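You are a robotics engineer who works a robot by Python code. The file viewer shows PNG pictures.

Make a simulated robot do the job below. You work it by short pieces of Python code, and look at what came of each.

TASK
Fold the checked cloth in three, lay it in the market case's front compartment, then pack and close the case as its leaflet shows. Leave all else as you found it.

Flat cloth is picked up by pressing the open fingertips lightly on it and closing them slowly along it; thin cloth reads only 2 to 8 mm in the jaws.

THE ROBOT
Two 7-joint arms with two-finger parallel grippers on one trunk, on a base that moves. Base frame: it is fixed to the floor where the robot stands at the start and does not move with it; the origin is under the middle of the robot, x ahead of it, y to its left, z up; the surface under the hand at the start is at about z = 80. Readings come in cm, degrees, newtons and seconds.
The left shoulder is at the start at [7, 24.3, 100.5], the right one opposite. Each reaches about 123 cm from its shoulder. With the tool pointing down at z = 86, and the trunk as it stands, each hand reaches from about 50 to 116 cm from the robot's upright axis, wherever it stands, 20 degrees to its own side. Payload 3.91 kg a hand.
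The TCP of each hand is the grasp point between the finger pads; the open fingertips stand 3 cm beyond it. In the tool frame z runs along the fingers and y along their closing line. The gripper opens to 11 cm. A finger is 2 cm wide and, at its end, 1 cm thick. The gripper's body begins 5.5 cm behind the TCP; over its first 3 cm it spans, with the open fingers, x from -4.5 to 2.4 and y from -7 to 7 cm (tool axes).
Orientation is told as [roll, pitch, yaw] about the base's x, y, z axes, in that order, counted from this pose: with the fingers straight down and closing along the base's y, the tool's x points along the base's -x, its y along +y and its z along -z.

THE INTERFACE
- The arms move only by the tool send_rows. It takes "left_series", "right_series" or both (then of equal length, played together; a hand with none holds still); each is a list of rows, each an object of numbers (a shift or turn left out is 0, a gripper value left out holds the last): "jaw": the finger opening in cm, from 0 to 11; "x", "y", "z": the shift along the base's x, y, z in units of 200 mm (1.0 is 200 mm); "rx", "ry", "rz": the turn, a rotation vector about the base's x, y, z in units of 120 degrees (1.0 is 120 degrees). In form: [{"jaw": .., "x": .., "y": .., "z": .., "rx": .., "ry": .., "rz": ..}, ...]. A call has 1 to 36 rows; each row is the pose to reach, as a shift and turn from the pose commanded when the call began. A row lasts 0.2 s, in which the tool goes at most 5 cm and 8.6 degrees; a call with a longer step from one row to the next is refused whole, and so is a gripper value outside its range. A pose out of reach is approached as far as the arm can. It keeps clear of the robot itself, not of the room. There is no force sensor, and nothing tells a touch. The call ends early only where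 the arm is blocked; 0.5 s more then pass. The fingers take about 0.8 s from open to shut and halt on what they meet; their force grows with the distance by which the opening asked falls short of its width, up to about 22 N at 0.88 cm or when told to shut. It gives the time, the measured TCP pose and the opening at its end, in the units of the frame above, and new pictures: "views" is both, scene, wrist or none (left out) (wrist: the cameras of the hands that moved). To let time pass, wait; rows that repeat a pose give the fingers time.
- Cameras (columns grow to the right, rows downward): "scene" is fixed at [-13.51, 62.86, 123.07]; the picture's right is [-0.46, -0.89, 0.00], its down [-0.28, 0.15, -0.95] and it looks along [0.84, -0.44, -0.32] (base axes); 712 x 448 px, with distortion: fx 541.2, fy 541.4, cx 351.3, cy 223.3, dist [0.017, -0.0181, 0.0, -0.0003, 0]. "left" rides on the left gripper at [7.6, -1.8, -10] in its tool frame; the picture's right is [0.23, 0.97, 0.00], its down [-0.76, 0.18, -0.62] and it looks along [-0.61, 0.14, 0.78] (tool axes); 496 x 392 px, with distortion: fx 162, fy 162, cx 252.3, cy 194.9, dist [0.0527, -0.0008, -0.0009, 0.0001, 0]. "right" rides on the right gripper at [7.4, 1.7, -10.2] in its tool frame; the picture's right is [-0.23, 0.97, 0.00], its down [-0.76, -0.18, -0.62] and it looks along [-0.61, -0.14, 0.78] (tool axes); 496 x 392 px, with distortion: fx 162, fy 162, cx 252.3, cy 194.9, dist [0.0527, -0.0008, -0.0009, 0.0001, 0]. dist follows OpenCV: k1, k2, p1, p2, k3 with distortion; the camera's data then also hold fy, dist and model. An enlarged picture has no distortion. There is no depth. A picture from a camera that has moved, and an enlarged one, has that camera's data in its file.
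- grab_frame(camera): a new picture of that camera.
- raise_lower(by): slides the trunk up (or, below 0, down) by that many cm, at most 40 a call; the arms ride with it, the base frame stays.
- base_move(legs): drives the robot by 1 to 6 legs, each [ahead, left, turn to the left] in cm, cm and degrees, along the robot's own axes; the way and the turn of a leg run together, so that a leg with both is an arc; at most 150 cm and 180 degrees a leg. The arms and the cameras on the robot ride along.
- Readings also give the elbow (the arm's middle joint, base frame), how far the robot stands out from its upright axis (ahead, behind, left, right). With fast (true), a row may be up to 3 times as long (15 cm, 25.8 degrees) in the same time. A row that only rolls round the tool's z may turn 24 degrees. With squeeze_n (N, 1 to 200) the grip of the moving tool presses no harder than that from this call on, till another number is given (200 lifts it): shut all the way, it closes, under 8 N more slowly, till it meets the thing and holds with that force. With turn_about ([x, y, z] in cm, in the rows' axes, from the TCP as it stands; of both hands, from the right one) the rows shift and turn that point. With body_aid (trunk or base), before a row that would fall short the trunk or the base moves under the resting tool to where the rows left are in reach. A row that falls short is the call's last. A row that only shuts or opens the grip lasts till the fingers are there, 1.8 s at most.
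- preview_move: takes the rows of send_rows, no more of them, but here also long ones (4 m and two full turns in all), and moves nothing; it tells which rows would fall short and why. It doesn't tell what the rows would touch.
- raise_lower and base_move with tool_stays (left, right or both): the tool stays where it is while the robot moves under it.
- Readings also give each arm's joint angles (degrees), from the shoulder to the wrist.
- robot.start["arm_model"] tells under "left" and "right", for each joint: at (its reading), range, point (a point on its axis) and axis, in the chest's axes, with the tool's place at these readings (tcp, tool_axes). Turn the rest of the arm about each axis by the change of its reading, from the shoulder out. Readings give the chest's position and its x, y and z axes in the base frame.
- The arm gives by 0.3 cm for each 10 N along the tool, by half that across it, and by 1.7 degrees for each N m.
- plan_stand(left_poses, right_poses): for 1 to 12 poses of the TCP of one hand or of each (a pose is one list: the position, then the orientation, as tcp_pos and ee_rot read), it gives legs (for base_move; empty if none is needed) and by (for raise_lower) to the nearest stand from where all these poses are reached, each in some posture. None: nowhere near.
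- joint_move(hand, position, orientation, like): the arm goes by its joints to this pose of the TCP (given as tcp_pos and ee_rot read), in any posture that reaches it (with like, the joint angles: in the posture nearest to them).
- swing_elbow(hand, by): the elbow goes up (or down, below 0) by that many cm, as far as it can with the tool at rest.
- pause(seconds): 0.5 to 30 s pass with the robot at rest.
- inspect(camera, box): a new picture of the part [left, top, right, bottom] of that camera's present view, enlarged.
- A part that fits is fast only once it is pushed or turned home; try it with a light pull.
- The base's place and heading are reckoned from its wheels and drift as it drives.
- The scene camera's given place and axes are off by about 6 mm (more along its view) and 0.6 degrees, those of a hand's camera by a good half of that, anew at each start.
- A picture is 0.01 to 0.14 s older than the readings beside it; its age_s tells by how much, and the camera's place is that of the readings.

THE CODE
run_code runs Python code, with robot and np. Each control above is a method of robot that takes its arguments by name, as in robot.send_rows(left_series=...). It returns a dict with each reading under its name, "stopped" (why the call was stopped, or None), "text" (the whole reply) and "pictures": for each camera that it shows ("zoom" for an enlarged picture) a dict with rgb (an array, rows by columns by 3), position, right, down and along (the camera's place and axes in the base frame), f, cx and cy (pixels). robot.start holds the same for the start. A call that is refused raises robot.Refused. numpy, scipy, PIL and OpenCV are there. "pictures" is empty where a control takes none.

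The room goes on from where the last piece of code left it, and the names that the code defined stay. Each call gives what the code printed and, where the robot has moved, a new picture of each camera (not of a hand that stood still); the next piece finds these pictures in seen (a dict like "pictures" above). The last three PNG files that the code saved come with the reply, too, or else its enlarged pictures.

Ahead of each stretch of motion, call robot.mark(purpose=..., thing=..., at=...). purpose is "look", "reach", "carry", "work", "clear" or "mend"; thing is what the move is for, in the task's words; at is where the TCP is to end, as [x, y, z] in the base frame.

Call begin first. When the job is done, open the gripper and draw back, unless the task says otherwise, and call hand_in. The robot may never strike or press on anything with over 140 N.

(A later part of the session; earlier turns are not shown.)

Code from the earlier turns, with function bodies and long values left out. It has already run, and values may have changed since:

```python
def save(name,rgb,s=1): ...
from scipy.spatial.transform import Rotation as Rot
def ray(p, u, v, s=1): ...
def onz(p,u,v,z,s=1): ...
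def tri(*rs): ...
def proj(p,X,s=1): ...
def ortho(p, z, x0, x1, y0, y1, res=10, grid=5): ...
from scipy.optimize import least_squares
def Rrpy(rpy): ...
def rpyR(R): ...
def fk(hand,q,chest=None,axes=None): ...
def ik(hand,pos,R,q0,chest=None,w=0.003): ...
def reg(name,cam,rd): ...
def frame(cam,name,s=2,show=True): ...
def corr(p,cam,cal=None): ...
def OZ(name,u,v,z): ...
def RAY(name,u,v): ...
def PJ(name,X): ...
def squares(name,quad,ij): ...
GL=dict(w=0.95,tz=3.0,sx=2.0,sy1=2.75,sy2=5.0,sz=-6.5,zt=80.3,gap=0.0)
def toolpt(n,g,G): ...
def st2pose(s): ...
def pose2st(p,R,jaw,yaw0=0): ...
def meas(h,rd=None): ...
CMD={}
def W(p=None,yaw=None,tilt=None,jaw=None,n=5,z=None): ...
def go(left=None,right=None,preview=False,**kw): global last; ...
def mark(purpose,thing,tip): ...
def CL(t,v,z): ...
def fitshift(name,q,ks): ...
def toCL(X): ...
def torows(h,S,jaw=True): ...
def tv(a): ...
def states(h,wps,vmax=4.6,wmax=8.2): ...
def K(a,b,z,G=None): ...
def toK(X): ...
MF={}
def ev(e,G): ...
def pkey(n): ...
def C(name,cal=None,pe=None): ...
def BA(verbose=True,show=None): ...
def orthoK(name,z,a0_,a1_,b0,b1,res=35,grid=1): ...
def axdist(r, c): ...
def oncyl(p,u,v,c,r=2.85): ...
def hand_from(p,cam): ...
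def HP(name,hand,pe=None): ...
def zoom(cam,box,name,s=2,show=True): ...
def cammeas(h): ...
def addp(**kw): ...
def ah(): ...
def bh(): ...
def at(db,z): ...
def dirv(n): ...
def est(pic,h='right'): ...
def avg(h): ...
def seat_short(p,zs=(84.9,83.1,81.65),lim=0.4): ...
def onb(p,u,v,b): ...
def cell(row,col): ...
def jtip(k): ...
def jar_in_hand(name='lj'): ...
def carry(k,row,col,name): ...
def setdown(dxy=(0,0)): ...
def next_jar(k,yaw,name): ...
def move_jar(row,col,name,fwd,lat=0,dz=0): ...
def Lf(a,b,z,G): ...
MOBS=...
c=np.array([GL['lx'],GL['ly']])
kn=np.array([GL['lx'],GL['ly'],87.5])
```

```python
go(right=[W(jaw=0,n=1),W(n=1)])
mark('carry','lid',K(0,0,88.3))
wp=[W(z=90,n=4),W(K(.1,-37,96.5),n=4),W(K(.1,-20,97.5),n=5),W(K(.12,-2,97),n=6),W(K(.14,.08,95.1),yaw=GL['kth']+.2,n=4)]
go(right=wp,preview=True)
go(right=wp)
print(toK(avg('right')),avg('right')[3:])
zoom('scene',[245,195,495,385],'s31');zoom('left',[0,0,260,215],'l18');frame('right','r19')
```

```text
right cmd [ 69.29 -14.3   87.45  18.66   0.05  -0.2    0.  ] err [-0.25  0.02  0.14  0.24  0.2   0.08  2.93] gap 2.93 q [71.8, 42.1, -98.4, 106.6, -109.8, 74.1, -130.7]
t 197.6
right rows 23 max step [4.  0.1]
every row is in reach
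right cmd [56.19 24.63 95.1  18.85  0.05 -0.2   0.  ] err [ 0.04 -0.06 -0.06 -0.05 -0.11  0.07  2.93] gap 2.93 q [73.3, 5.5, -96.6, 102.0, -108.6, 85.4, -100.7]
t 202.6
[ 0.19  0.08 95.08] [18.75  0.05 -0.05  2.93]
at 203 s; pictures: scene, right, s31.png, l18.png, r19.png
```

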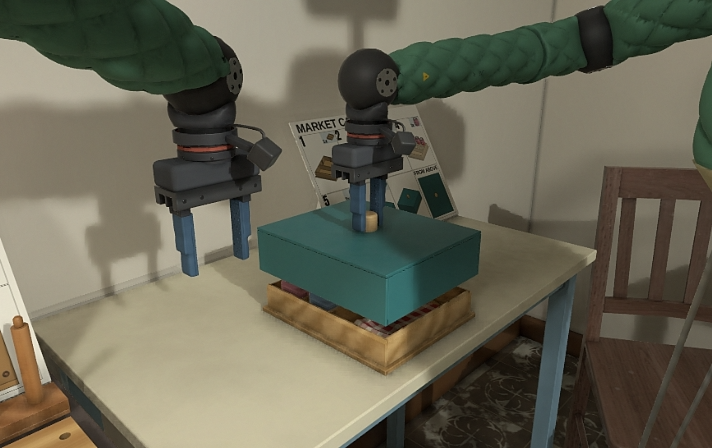

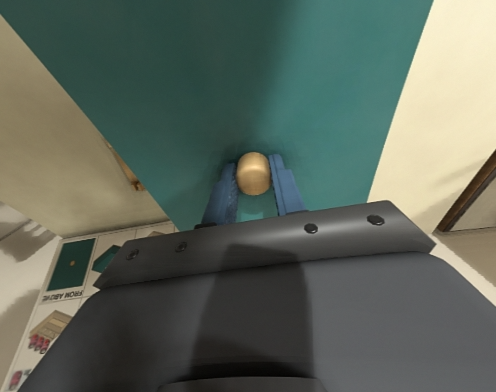

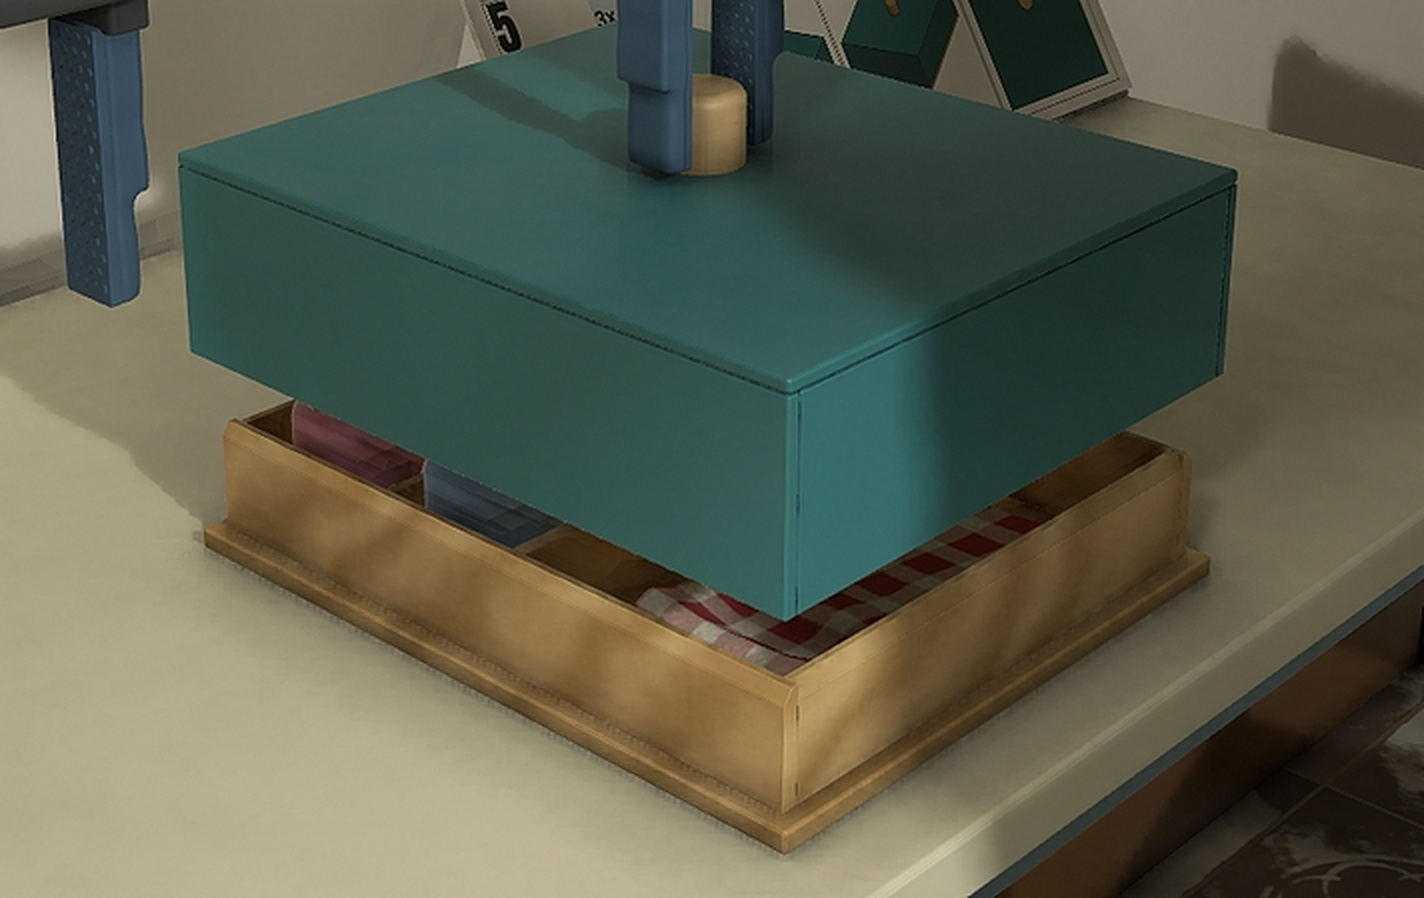

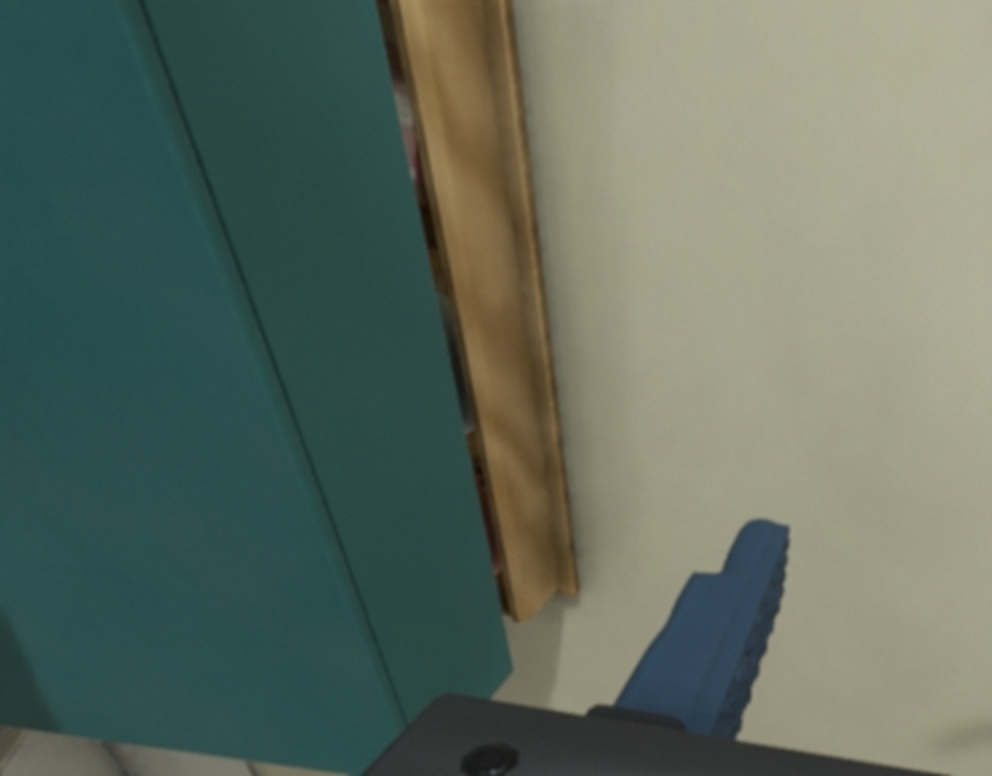

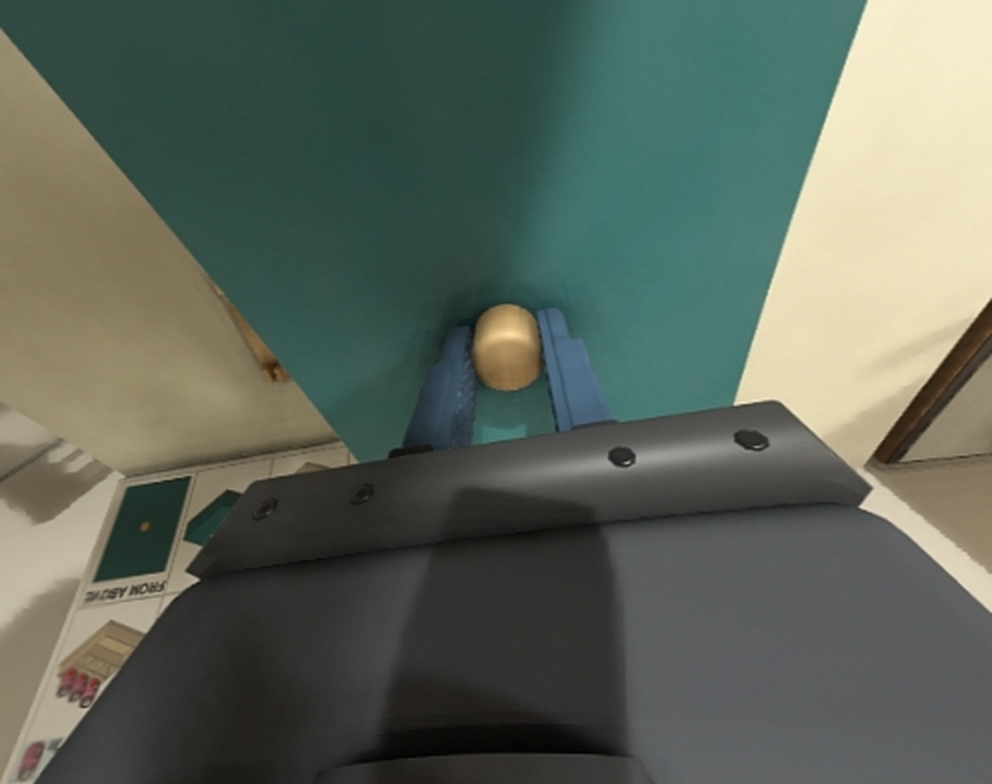

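```python
LH=GL['lt']-GL['zt']
def lidpt(x,sa,sb,h):
    v=Rot.from_rotvec(np.radians(x[3:6])).as_matrix()@np.array([sa*GL['LA'],sb*GL['LB'],h*LH])+x[:3]
    return K(*v)
def fitlid(obs,lines=(),z0=87.5):
    def f(x):
        r=[]
        for p,sa,sb,h,u,v in obs: r+=list((PJ(p,lidpt(x,sa,sb,h))[0]-[u,v])/1.5)
        for p,A_,B_,u,v in lines:
            o,d=RAY(p,u,v);a=lidpt(x,*A_);b=lidpt(x,*B_);n=np.cross(d,b-a);r.append((a-o)@n/np.linalg.norm(n)/.04)
        return np.r_[r,x[3:5]/1.5]
    s=least_squares(f,[0,0,z0,0,0,0]); print('lid a,b,z,rot',s.x,'res',s.fun.round(1),'sd',np.sqrt(np.diag(np.linalg.inv(s.jac.T@s.jac)))); return s.x
print('case check',PJ('s31',[ev(e,GL) for e in['K(-A-ww,B+ww,kf)','K(A+ww,B+ww,kf)','K(-A-ww,-B-ww,kf)']]).tolist(),PJ('l18',[ev(e,GL) for e in['K(A+ww+mg,B+ww+mg,kf)','K(am1,B,kt)','K(A+ww,B,kt)']]).tolist())
x=fitlid([('s31',1,1,1,178,154),('s31',-1,1,1,789,381),('s31',-1,-1,1,1238,171),('s31',1,1,0,191,350),('s31',-1,1,0,786,620),('s31',-1,-1,0,1224,374),('l18',1,1,0,513,671)],[('l18',(1,1,0),(-1,1,0),379,0)])
```

```text
case check [[783.0141504690046, 813.4000700534648], [228.53129267433775, 526.1050471336154], [1185.4828979037327, 554.6358856907755]] [[574.3879461076051, 595.5204945993295], [444.5837143540004, 288.8458854268506], [511.5046906248167, 619.2811849717175]]
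lid a,b,z,rot [-0.07  0.17 87.5  -0.16 -0.07 -0.17] res [-0.3 -2.1 -0.3 -0.6  0.3 -0.9  0.   0.7 -0.9  1.8 -0.8  0.7  0.6 -2.7 -1.7 -0.1 -0. ] sd [0.05 0.05 0.04 0.12 0.1  0.1 ]
at 203 s; pictures: none, as the robot has not moved
```

```python
p=CMD['right'][:3]+0.07*ah()-0.15*bh()
go(right=[W([p[0],p[1],92.55],yaw=CMD['right'][3]+.15,n=6)])
print(toK(avg('right')),avg('right')[3:])
zoom('scene',[245,205,495,385],'s32');zoom('left',[60,0,200,185],'l19')
```

```text
right cmd [56.3  24.51 92.55 19.    0.05 -0.2   0.  ] err [-0.07 -0.23 -0.06 -0.2  -0.11  0.07  2.93] gap 2.93 q [72.1, 5.6, -97.9, 101.0, -110.0, 84.0, -101.1]
t 204.1
[ 0.11 -0.14 92.55] [18.77  0.02 -0.05  2.93]
at 204 s; pictures: scene, right, s32.png, l19.png
```

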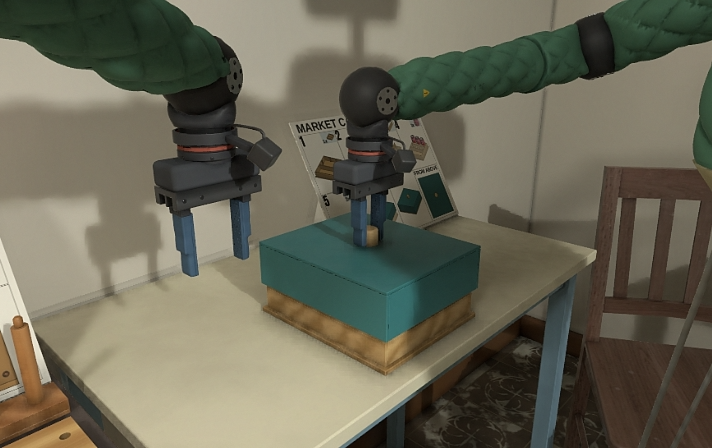

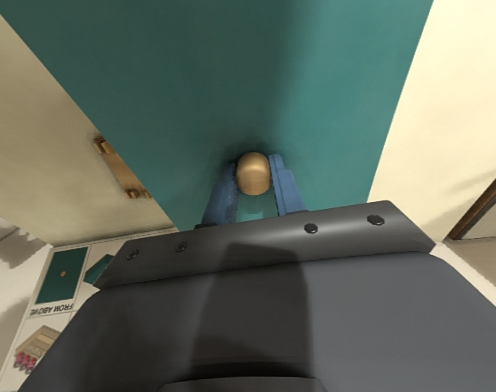

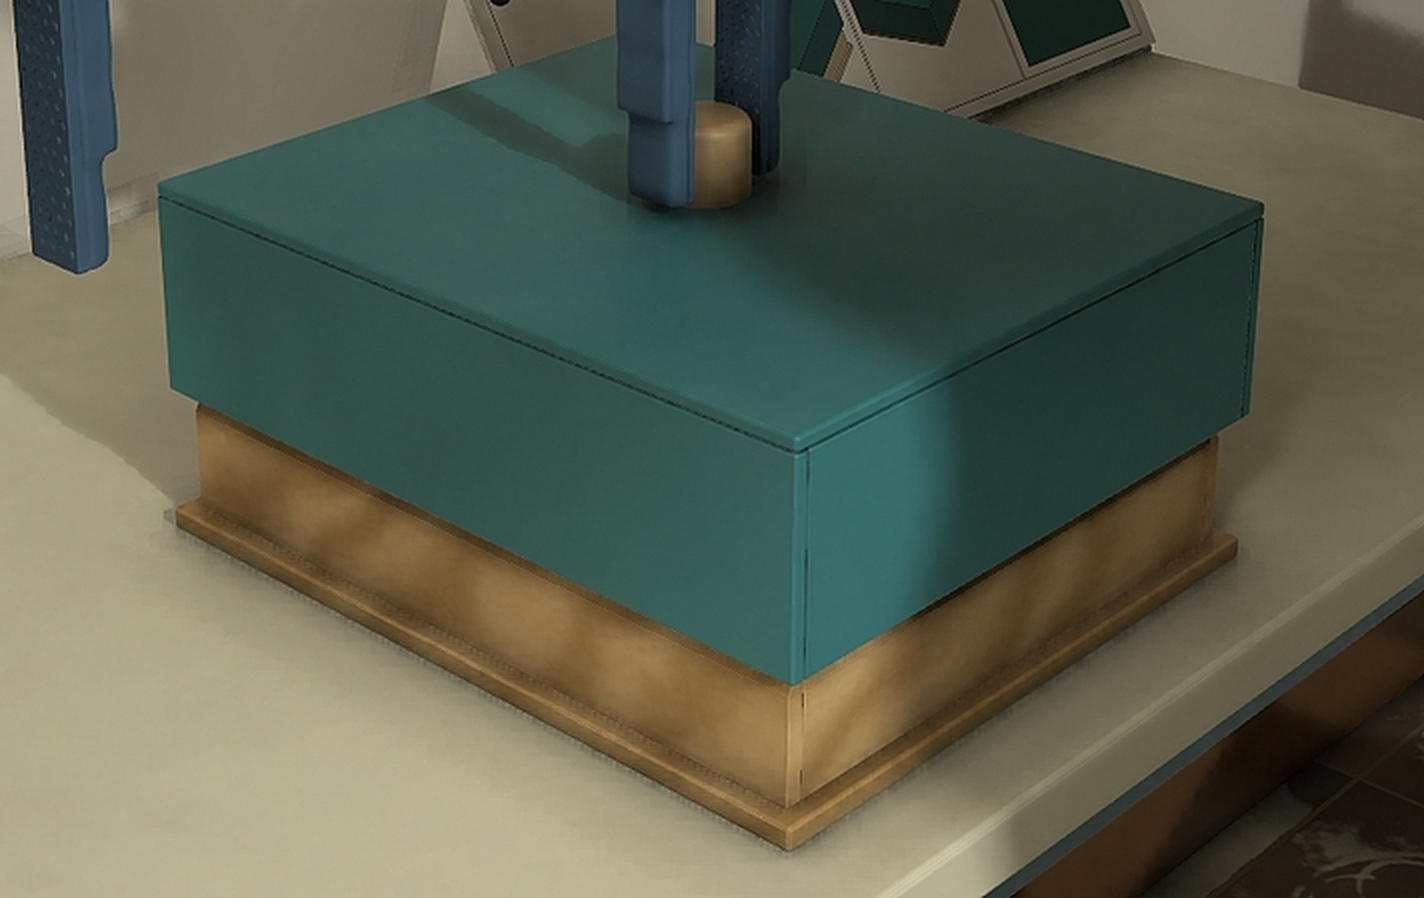

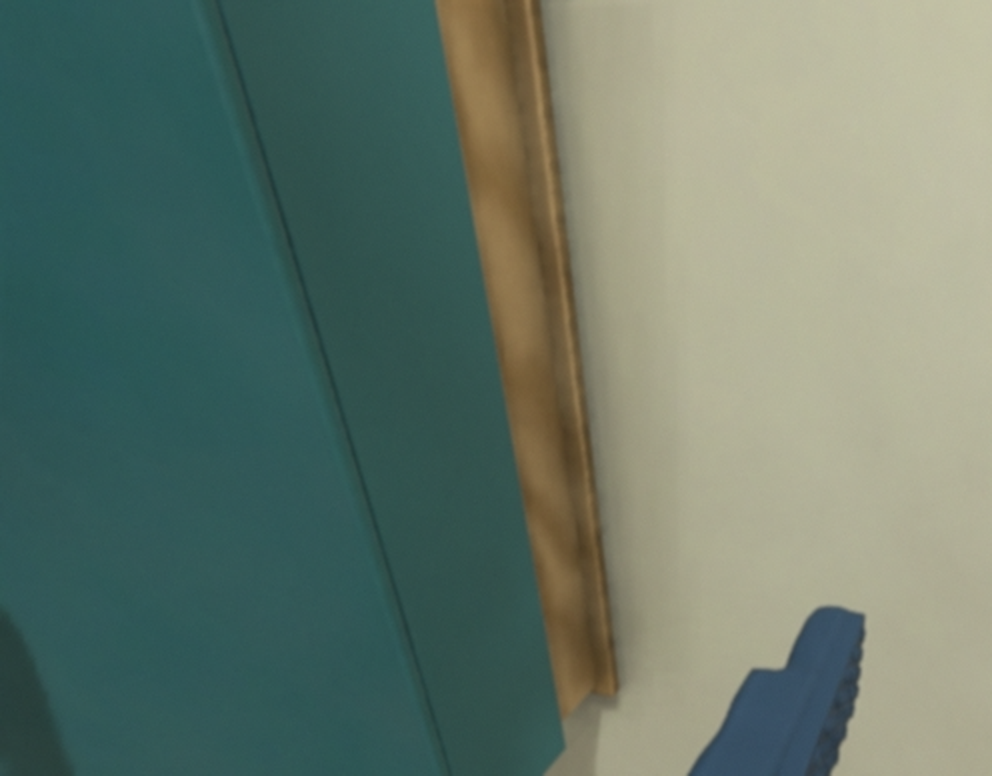

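```python
x=fitlid([('s32',1,1,1,158,184),('s32',-1,1,1,797,441),('s32',-1,-1,1,1264,204),('s32',1,1,0,171,387),('s32',-1,1,0,794,687),('s32',-1,-1,0,1249,414),('l19',1,1,0,565,749)],[('l19',(1,1,0),(-1,1,0),436,0)],85)
if np.abs(x[:2]).max()<0.25:
    p=CMD['right'][:3]-x[0]*ah()-x[1]*bh()
    go(right=[W([p[0],p[1],92.4],yaw=CMD['right'][3]-x[5]*.7,n=2),W(z=91.5,n=4)])
    e=avg('right')-CMD['right'];print(e)
    if e[2]<0.3:
        go(right=[W(z=88.7,n=6),W(z=87.95,n=3)]);print(avg('right'))
zoom('scene',[245,205,495,385],'s33');zoom('left',[60,0,200,185],'l20')
```

```text
lid a,b,z,rot [ 0.03 -0.11 84.98 -0.29 -0.25 -0.05] res [-0.1 -1.9  0.1 -0.5 -0.  -0.7  0.3  0.5 -0.9  1.3 -1.1  0.4  0.2 -2.7 -0.9 -0.2 -0.2] sd [0.05 0.05 0.04 0.12 0.1  0.09]
right cmd [56.24 24.61 91.5  19.04  0.05 -0.2   0.  ] err [-0.33 -0.13  0.15 -0.24 -0.11  0.07  2.93] gap 2.93 q [71.6, 5.4, -98.4, 100.5, -110.6, 83.5, -101.3]
t 205.8
[-0.22 -0.11  0.11 -0.28 -0.06  0.15  2.93]
right cmd [56.24 24.61 87.95 19.04  0.05 -0.2   0.  ] err [-0.07 -0.2   0.45 -0.24 -0.02  0.11  2.93] gap 2.93 q [70.0, 5.1, -100.1, 98.6, -112.2, 81.5, -102.0]
t 207.8
[56.13 24.46 88.39 18.73  0.12 -0.08  2.93]
at 208 s; pictures: scene, right, s33.png, l20.png
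```

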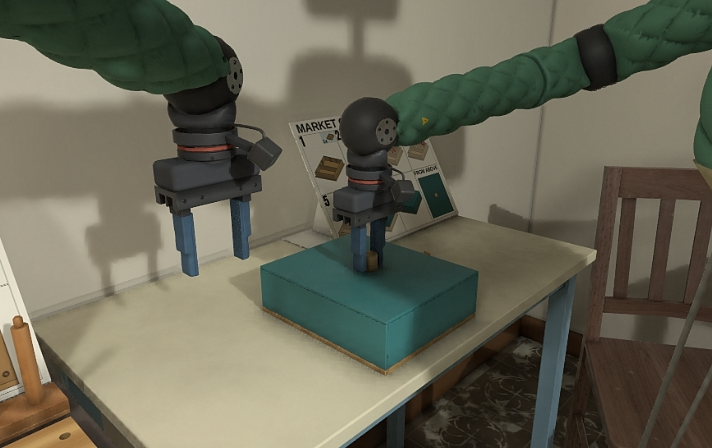

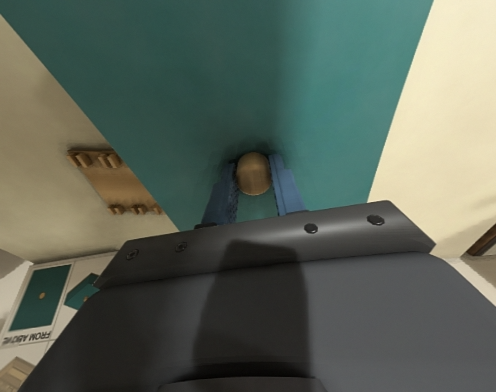

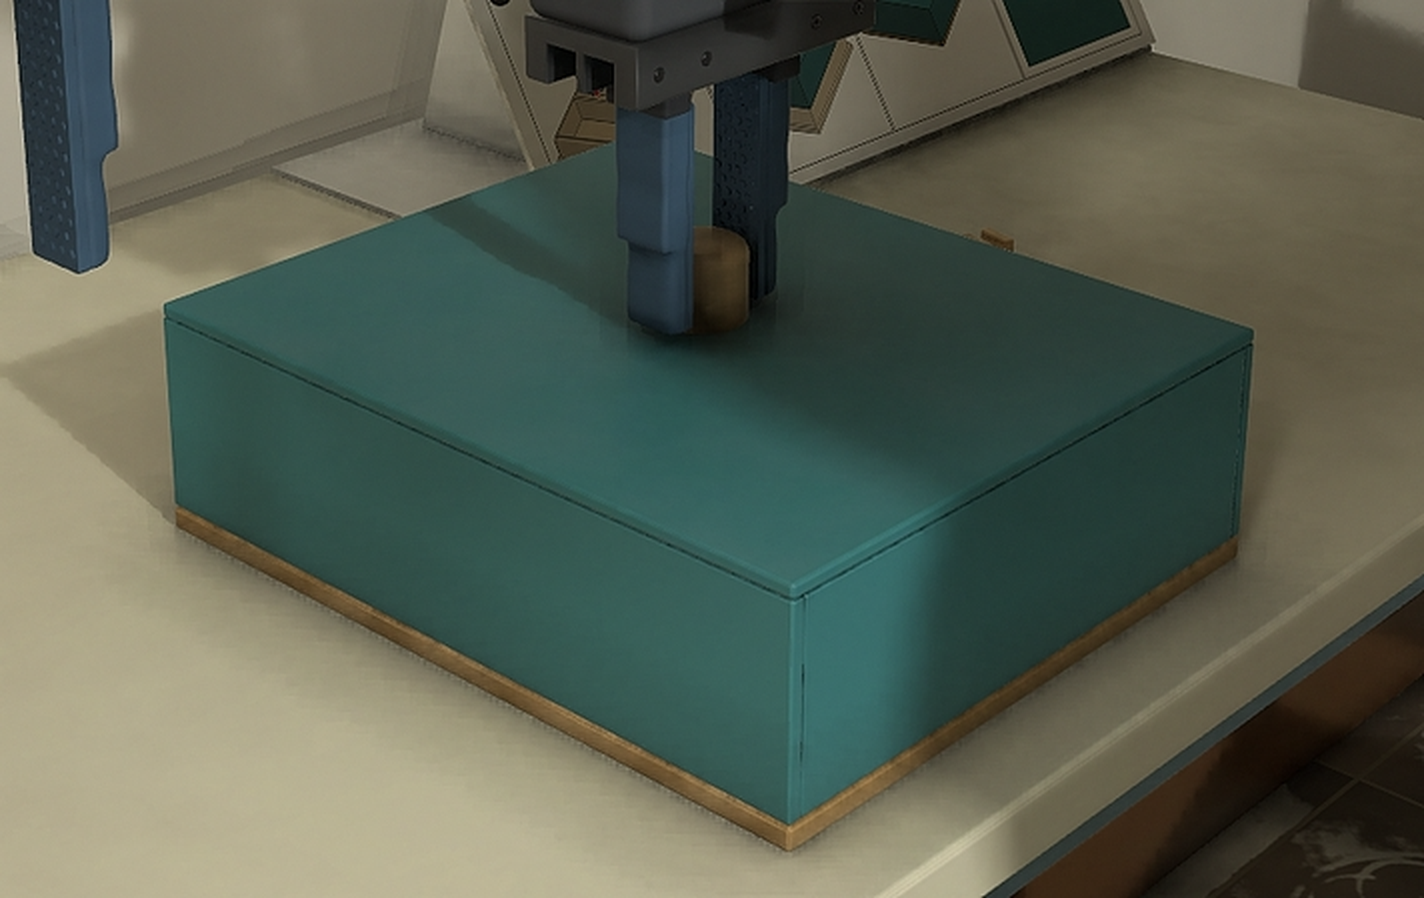

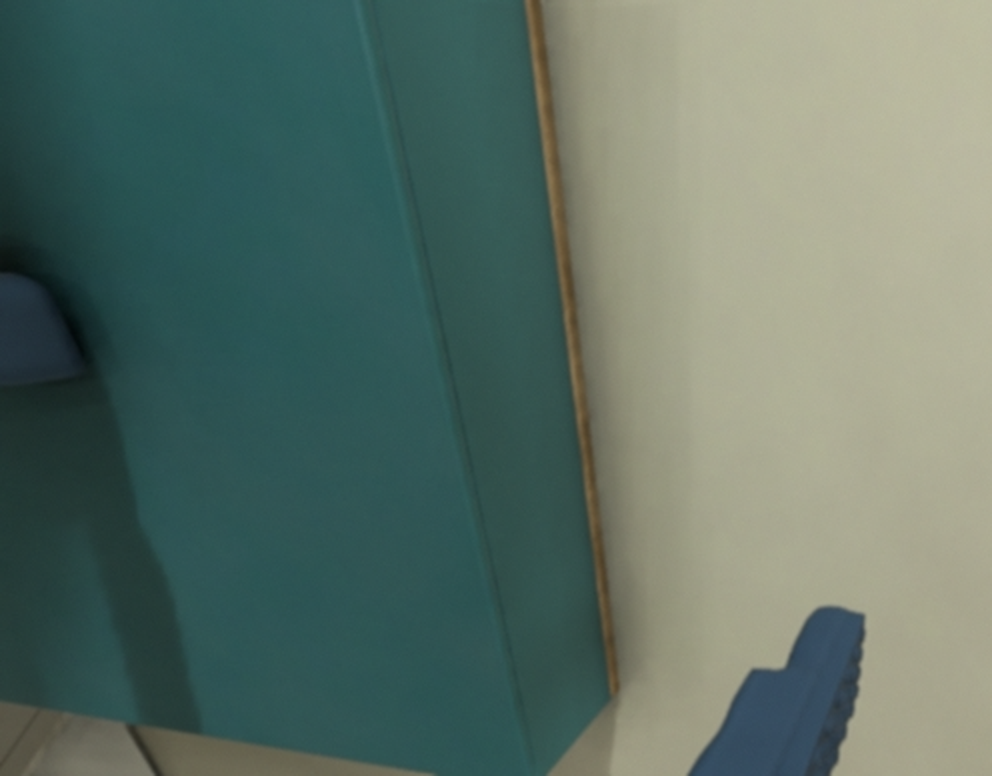

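```python
mark('clear','lid',K(-4,-20,102))
go(right=[W(z=88.3,n=1),W(jaw=6,n=1)])
go(right=[W(z=93,n=3),W(K(-4,-20,102),jaw=9,n=7)])
zoom('scene',[245,205,495,385],'s34');frame('right','r20')
x=fitlid([('s33',1,1,1,164,305),('s33',-1,1,1,794,587),('s33',-1,-1,1,1253,330),('s33',1,1,0,176,502),('s33',-1,1,0,790,825),('s33',-1,-1,0,1239,534)],[],80.7);print(GL['kf'])
```

```text
right cmd [56.24 24.61 88.3  19.04  0.05 -0.2   6.  ] err [-0.01  0.    0.1   0.26  0.08  0.14  0.02] gap 6.02 q [70.0, 5.1, -100.1, 98.5, -112.1, 81.5, -102.5]
t 208.7
right cmd [ 58.69   4.29 102.    19.04   0.05  -0.2    9.  ] err [-0.19 -0.11  0.2   0.06  0.08  0.14  0.  ] gap 9.0 q [78.6, 27.7, -94.0, 118.8, -103.8, 86.6, -107.2]
t 211.1
lid a,b,z,rot [-0.01 -0.01 80.77 -0.06 -0.17  0.02] res [ 0.1 -1.3  0.2 -0.5  0.5 -0.7  0.6  1.3 -0.3  0.9 -1.1  0.2 -0.  -0.1] sd [0.07 0.08 0.06 0.13 0.11 0.1 ]
80.73103659031412
at 211 s; pictures: scene, right, s34.png, r20.png
```

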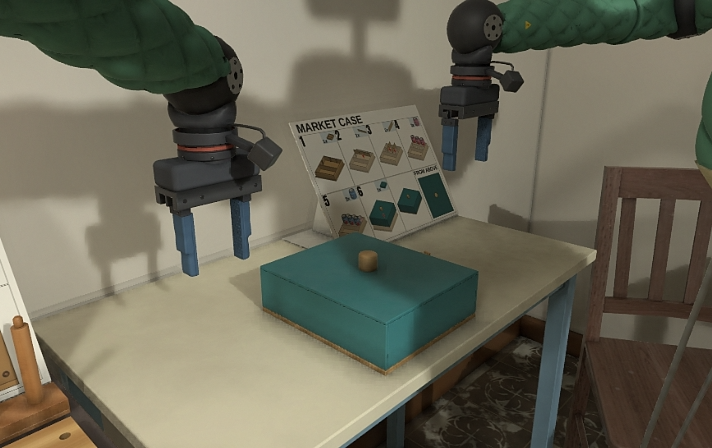

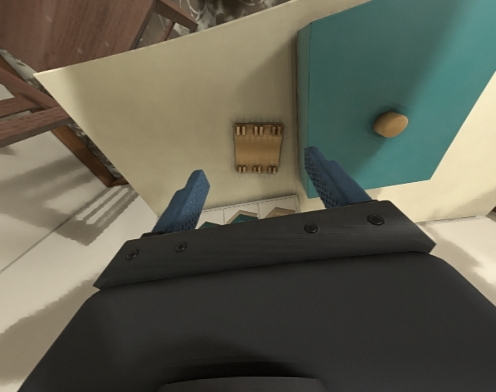

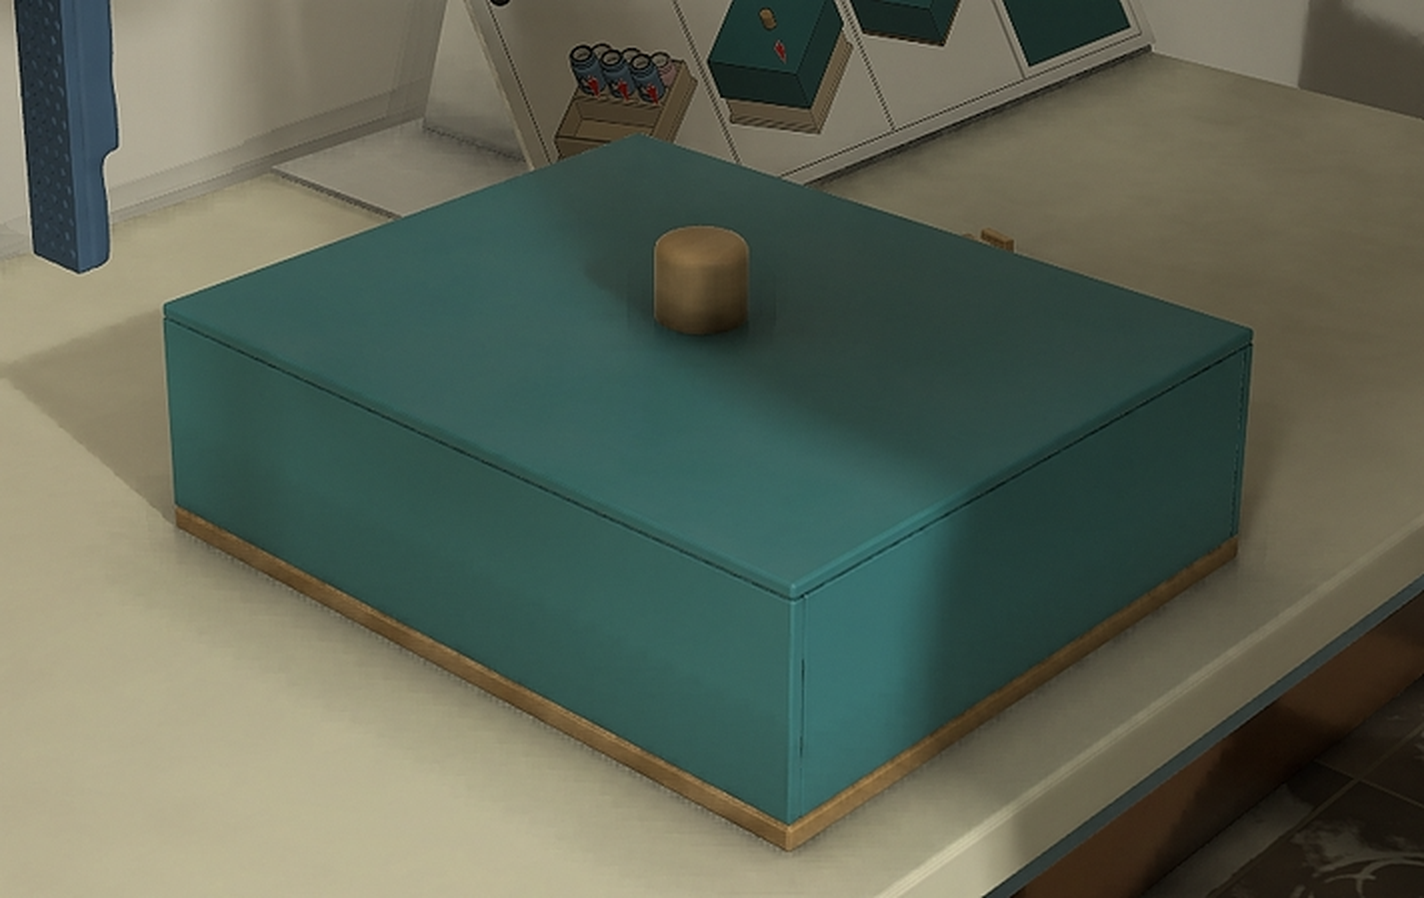

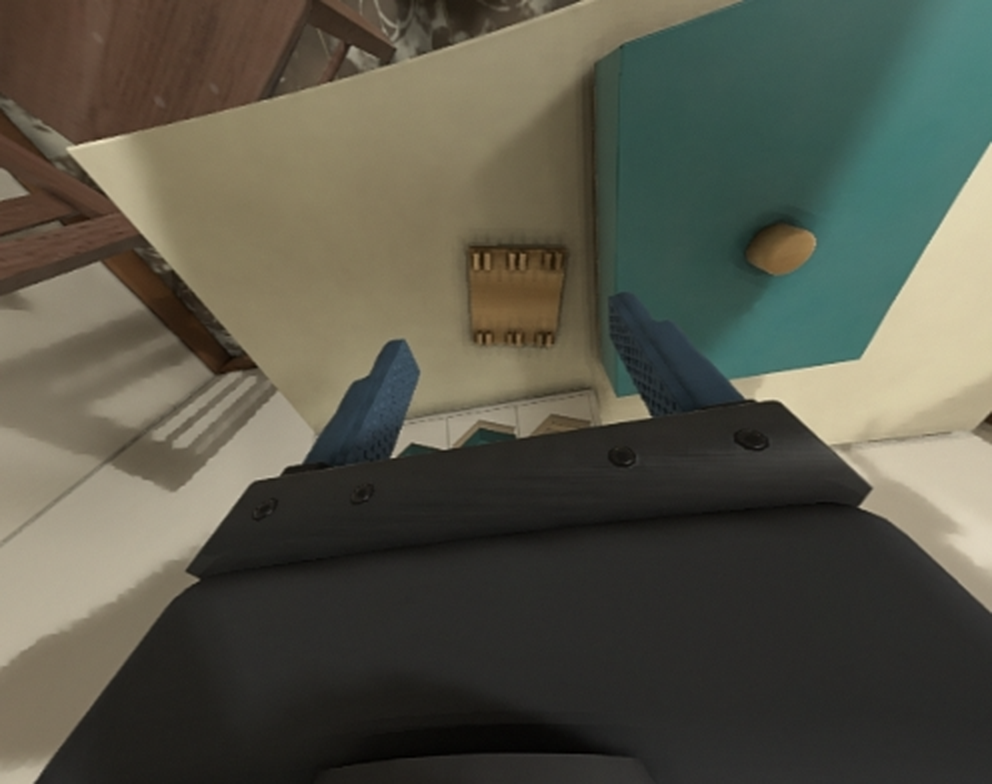

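Request:
hand_in()

```text
Handed in.
```

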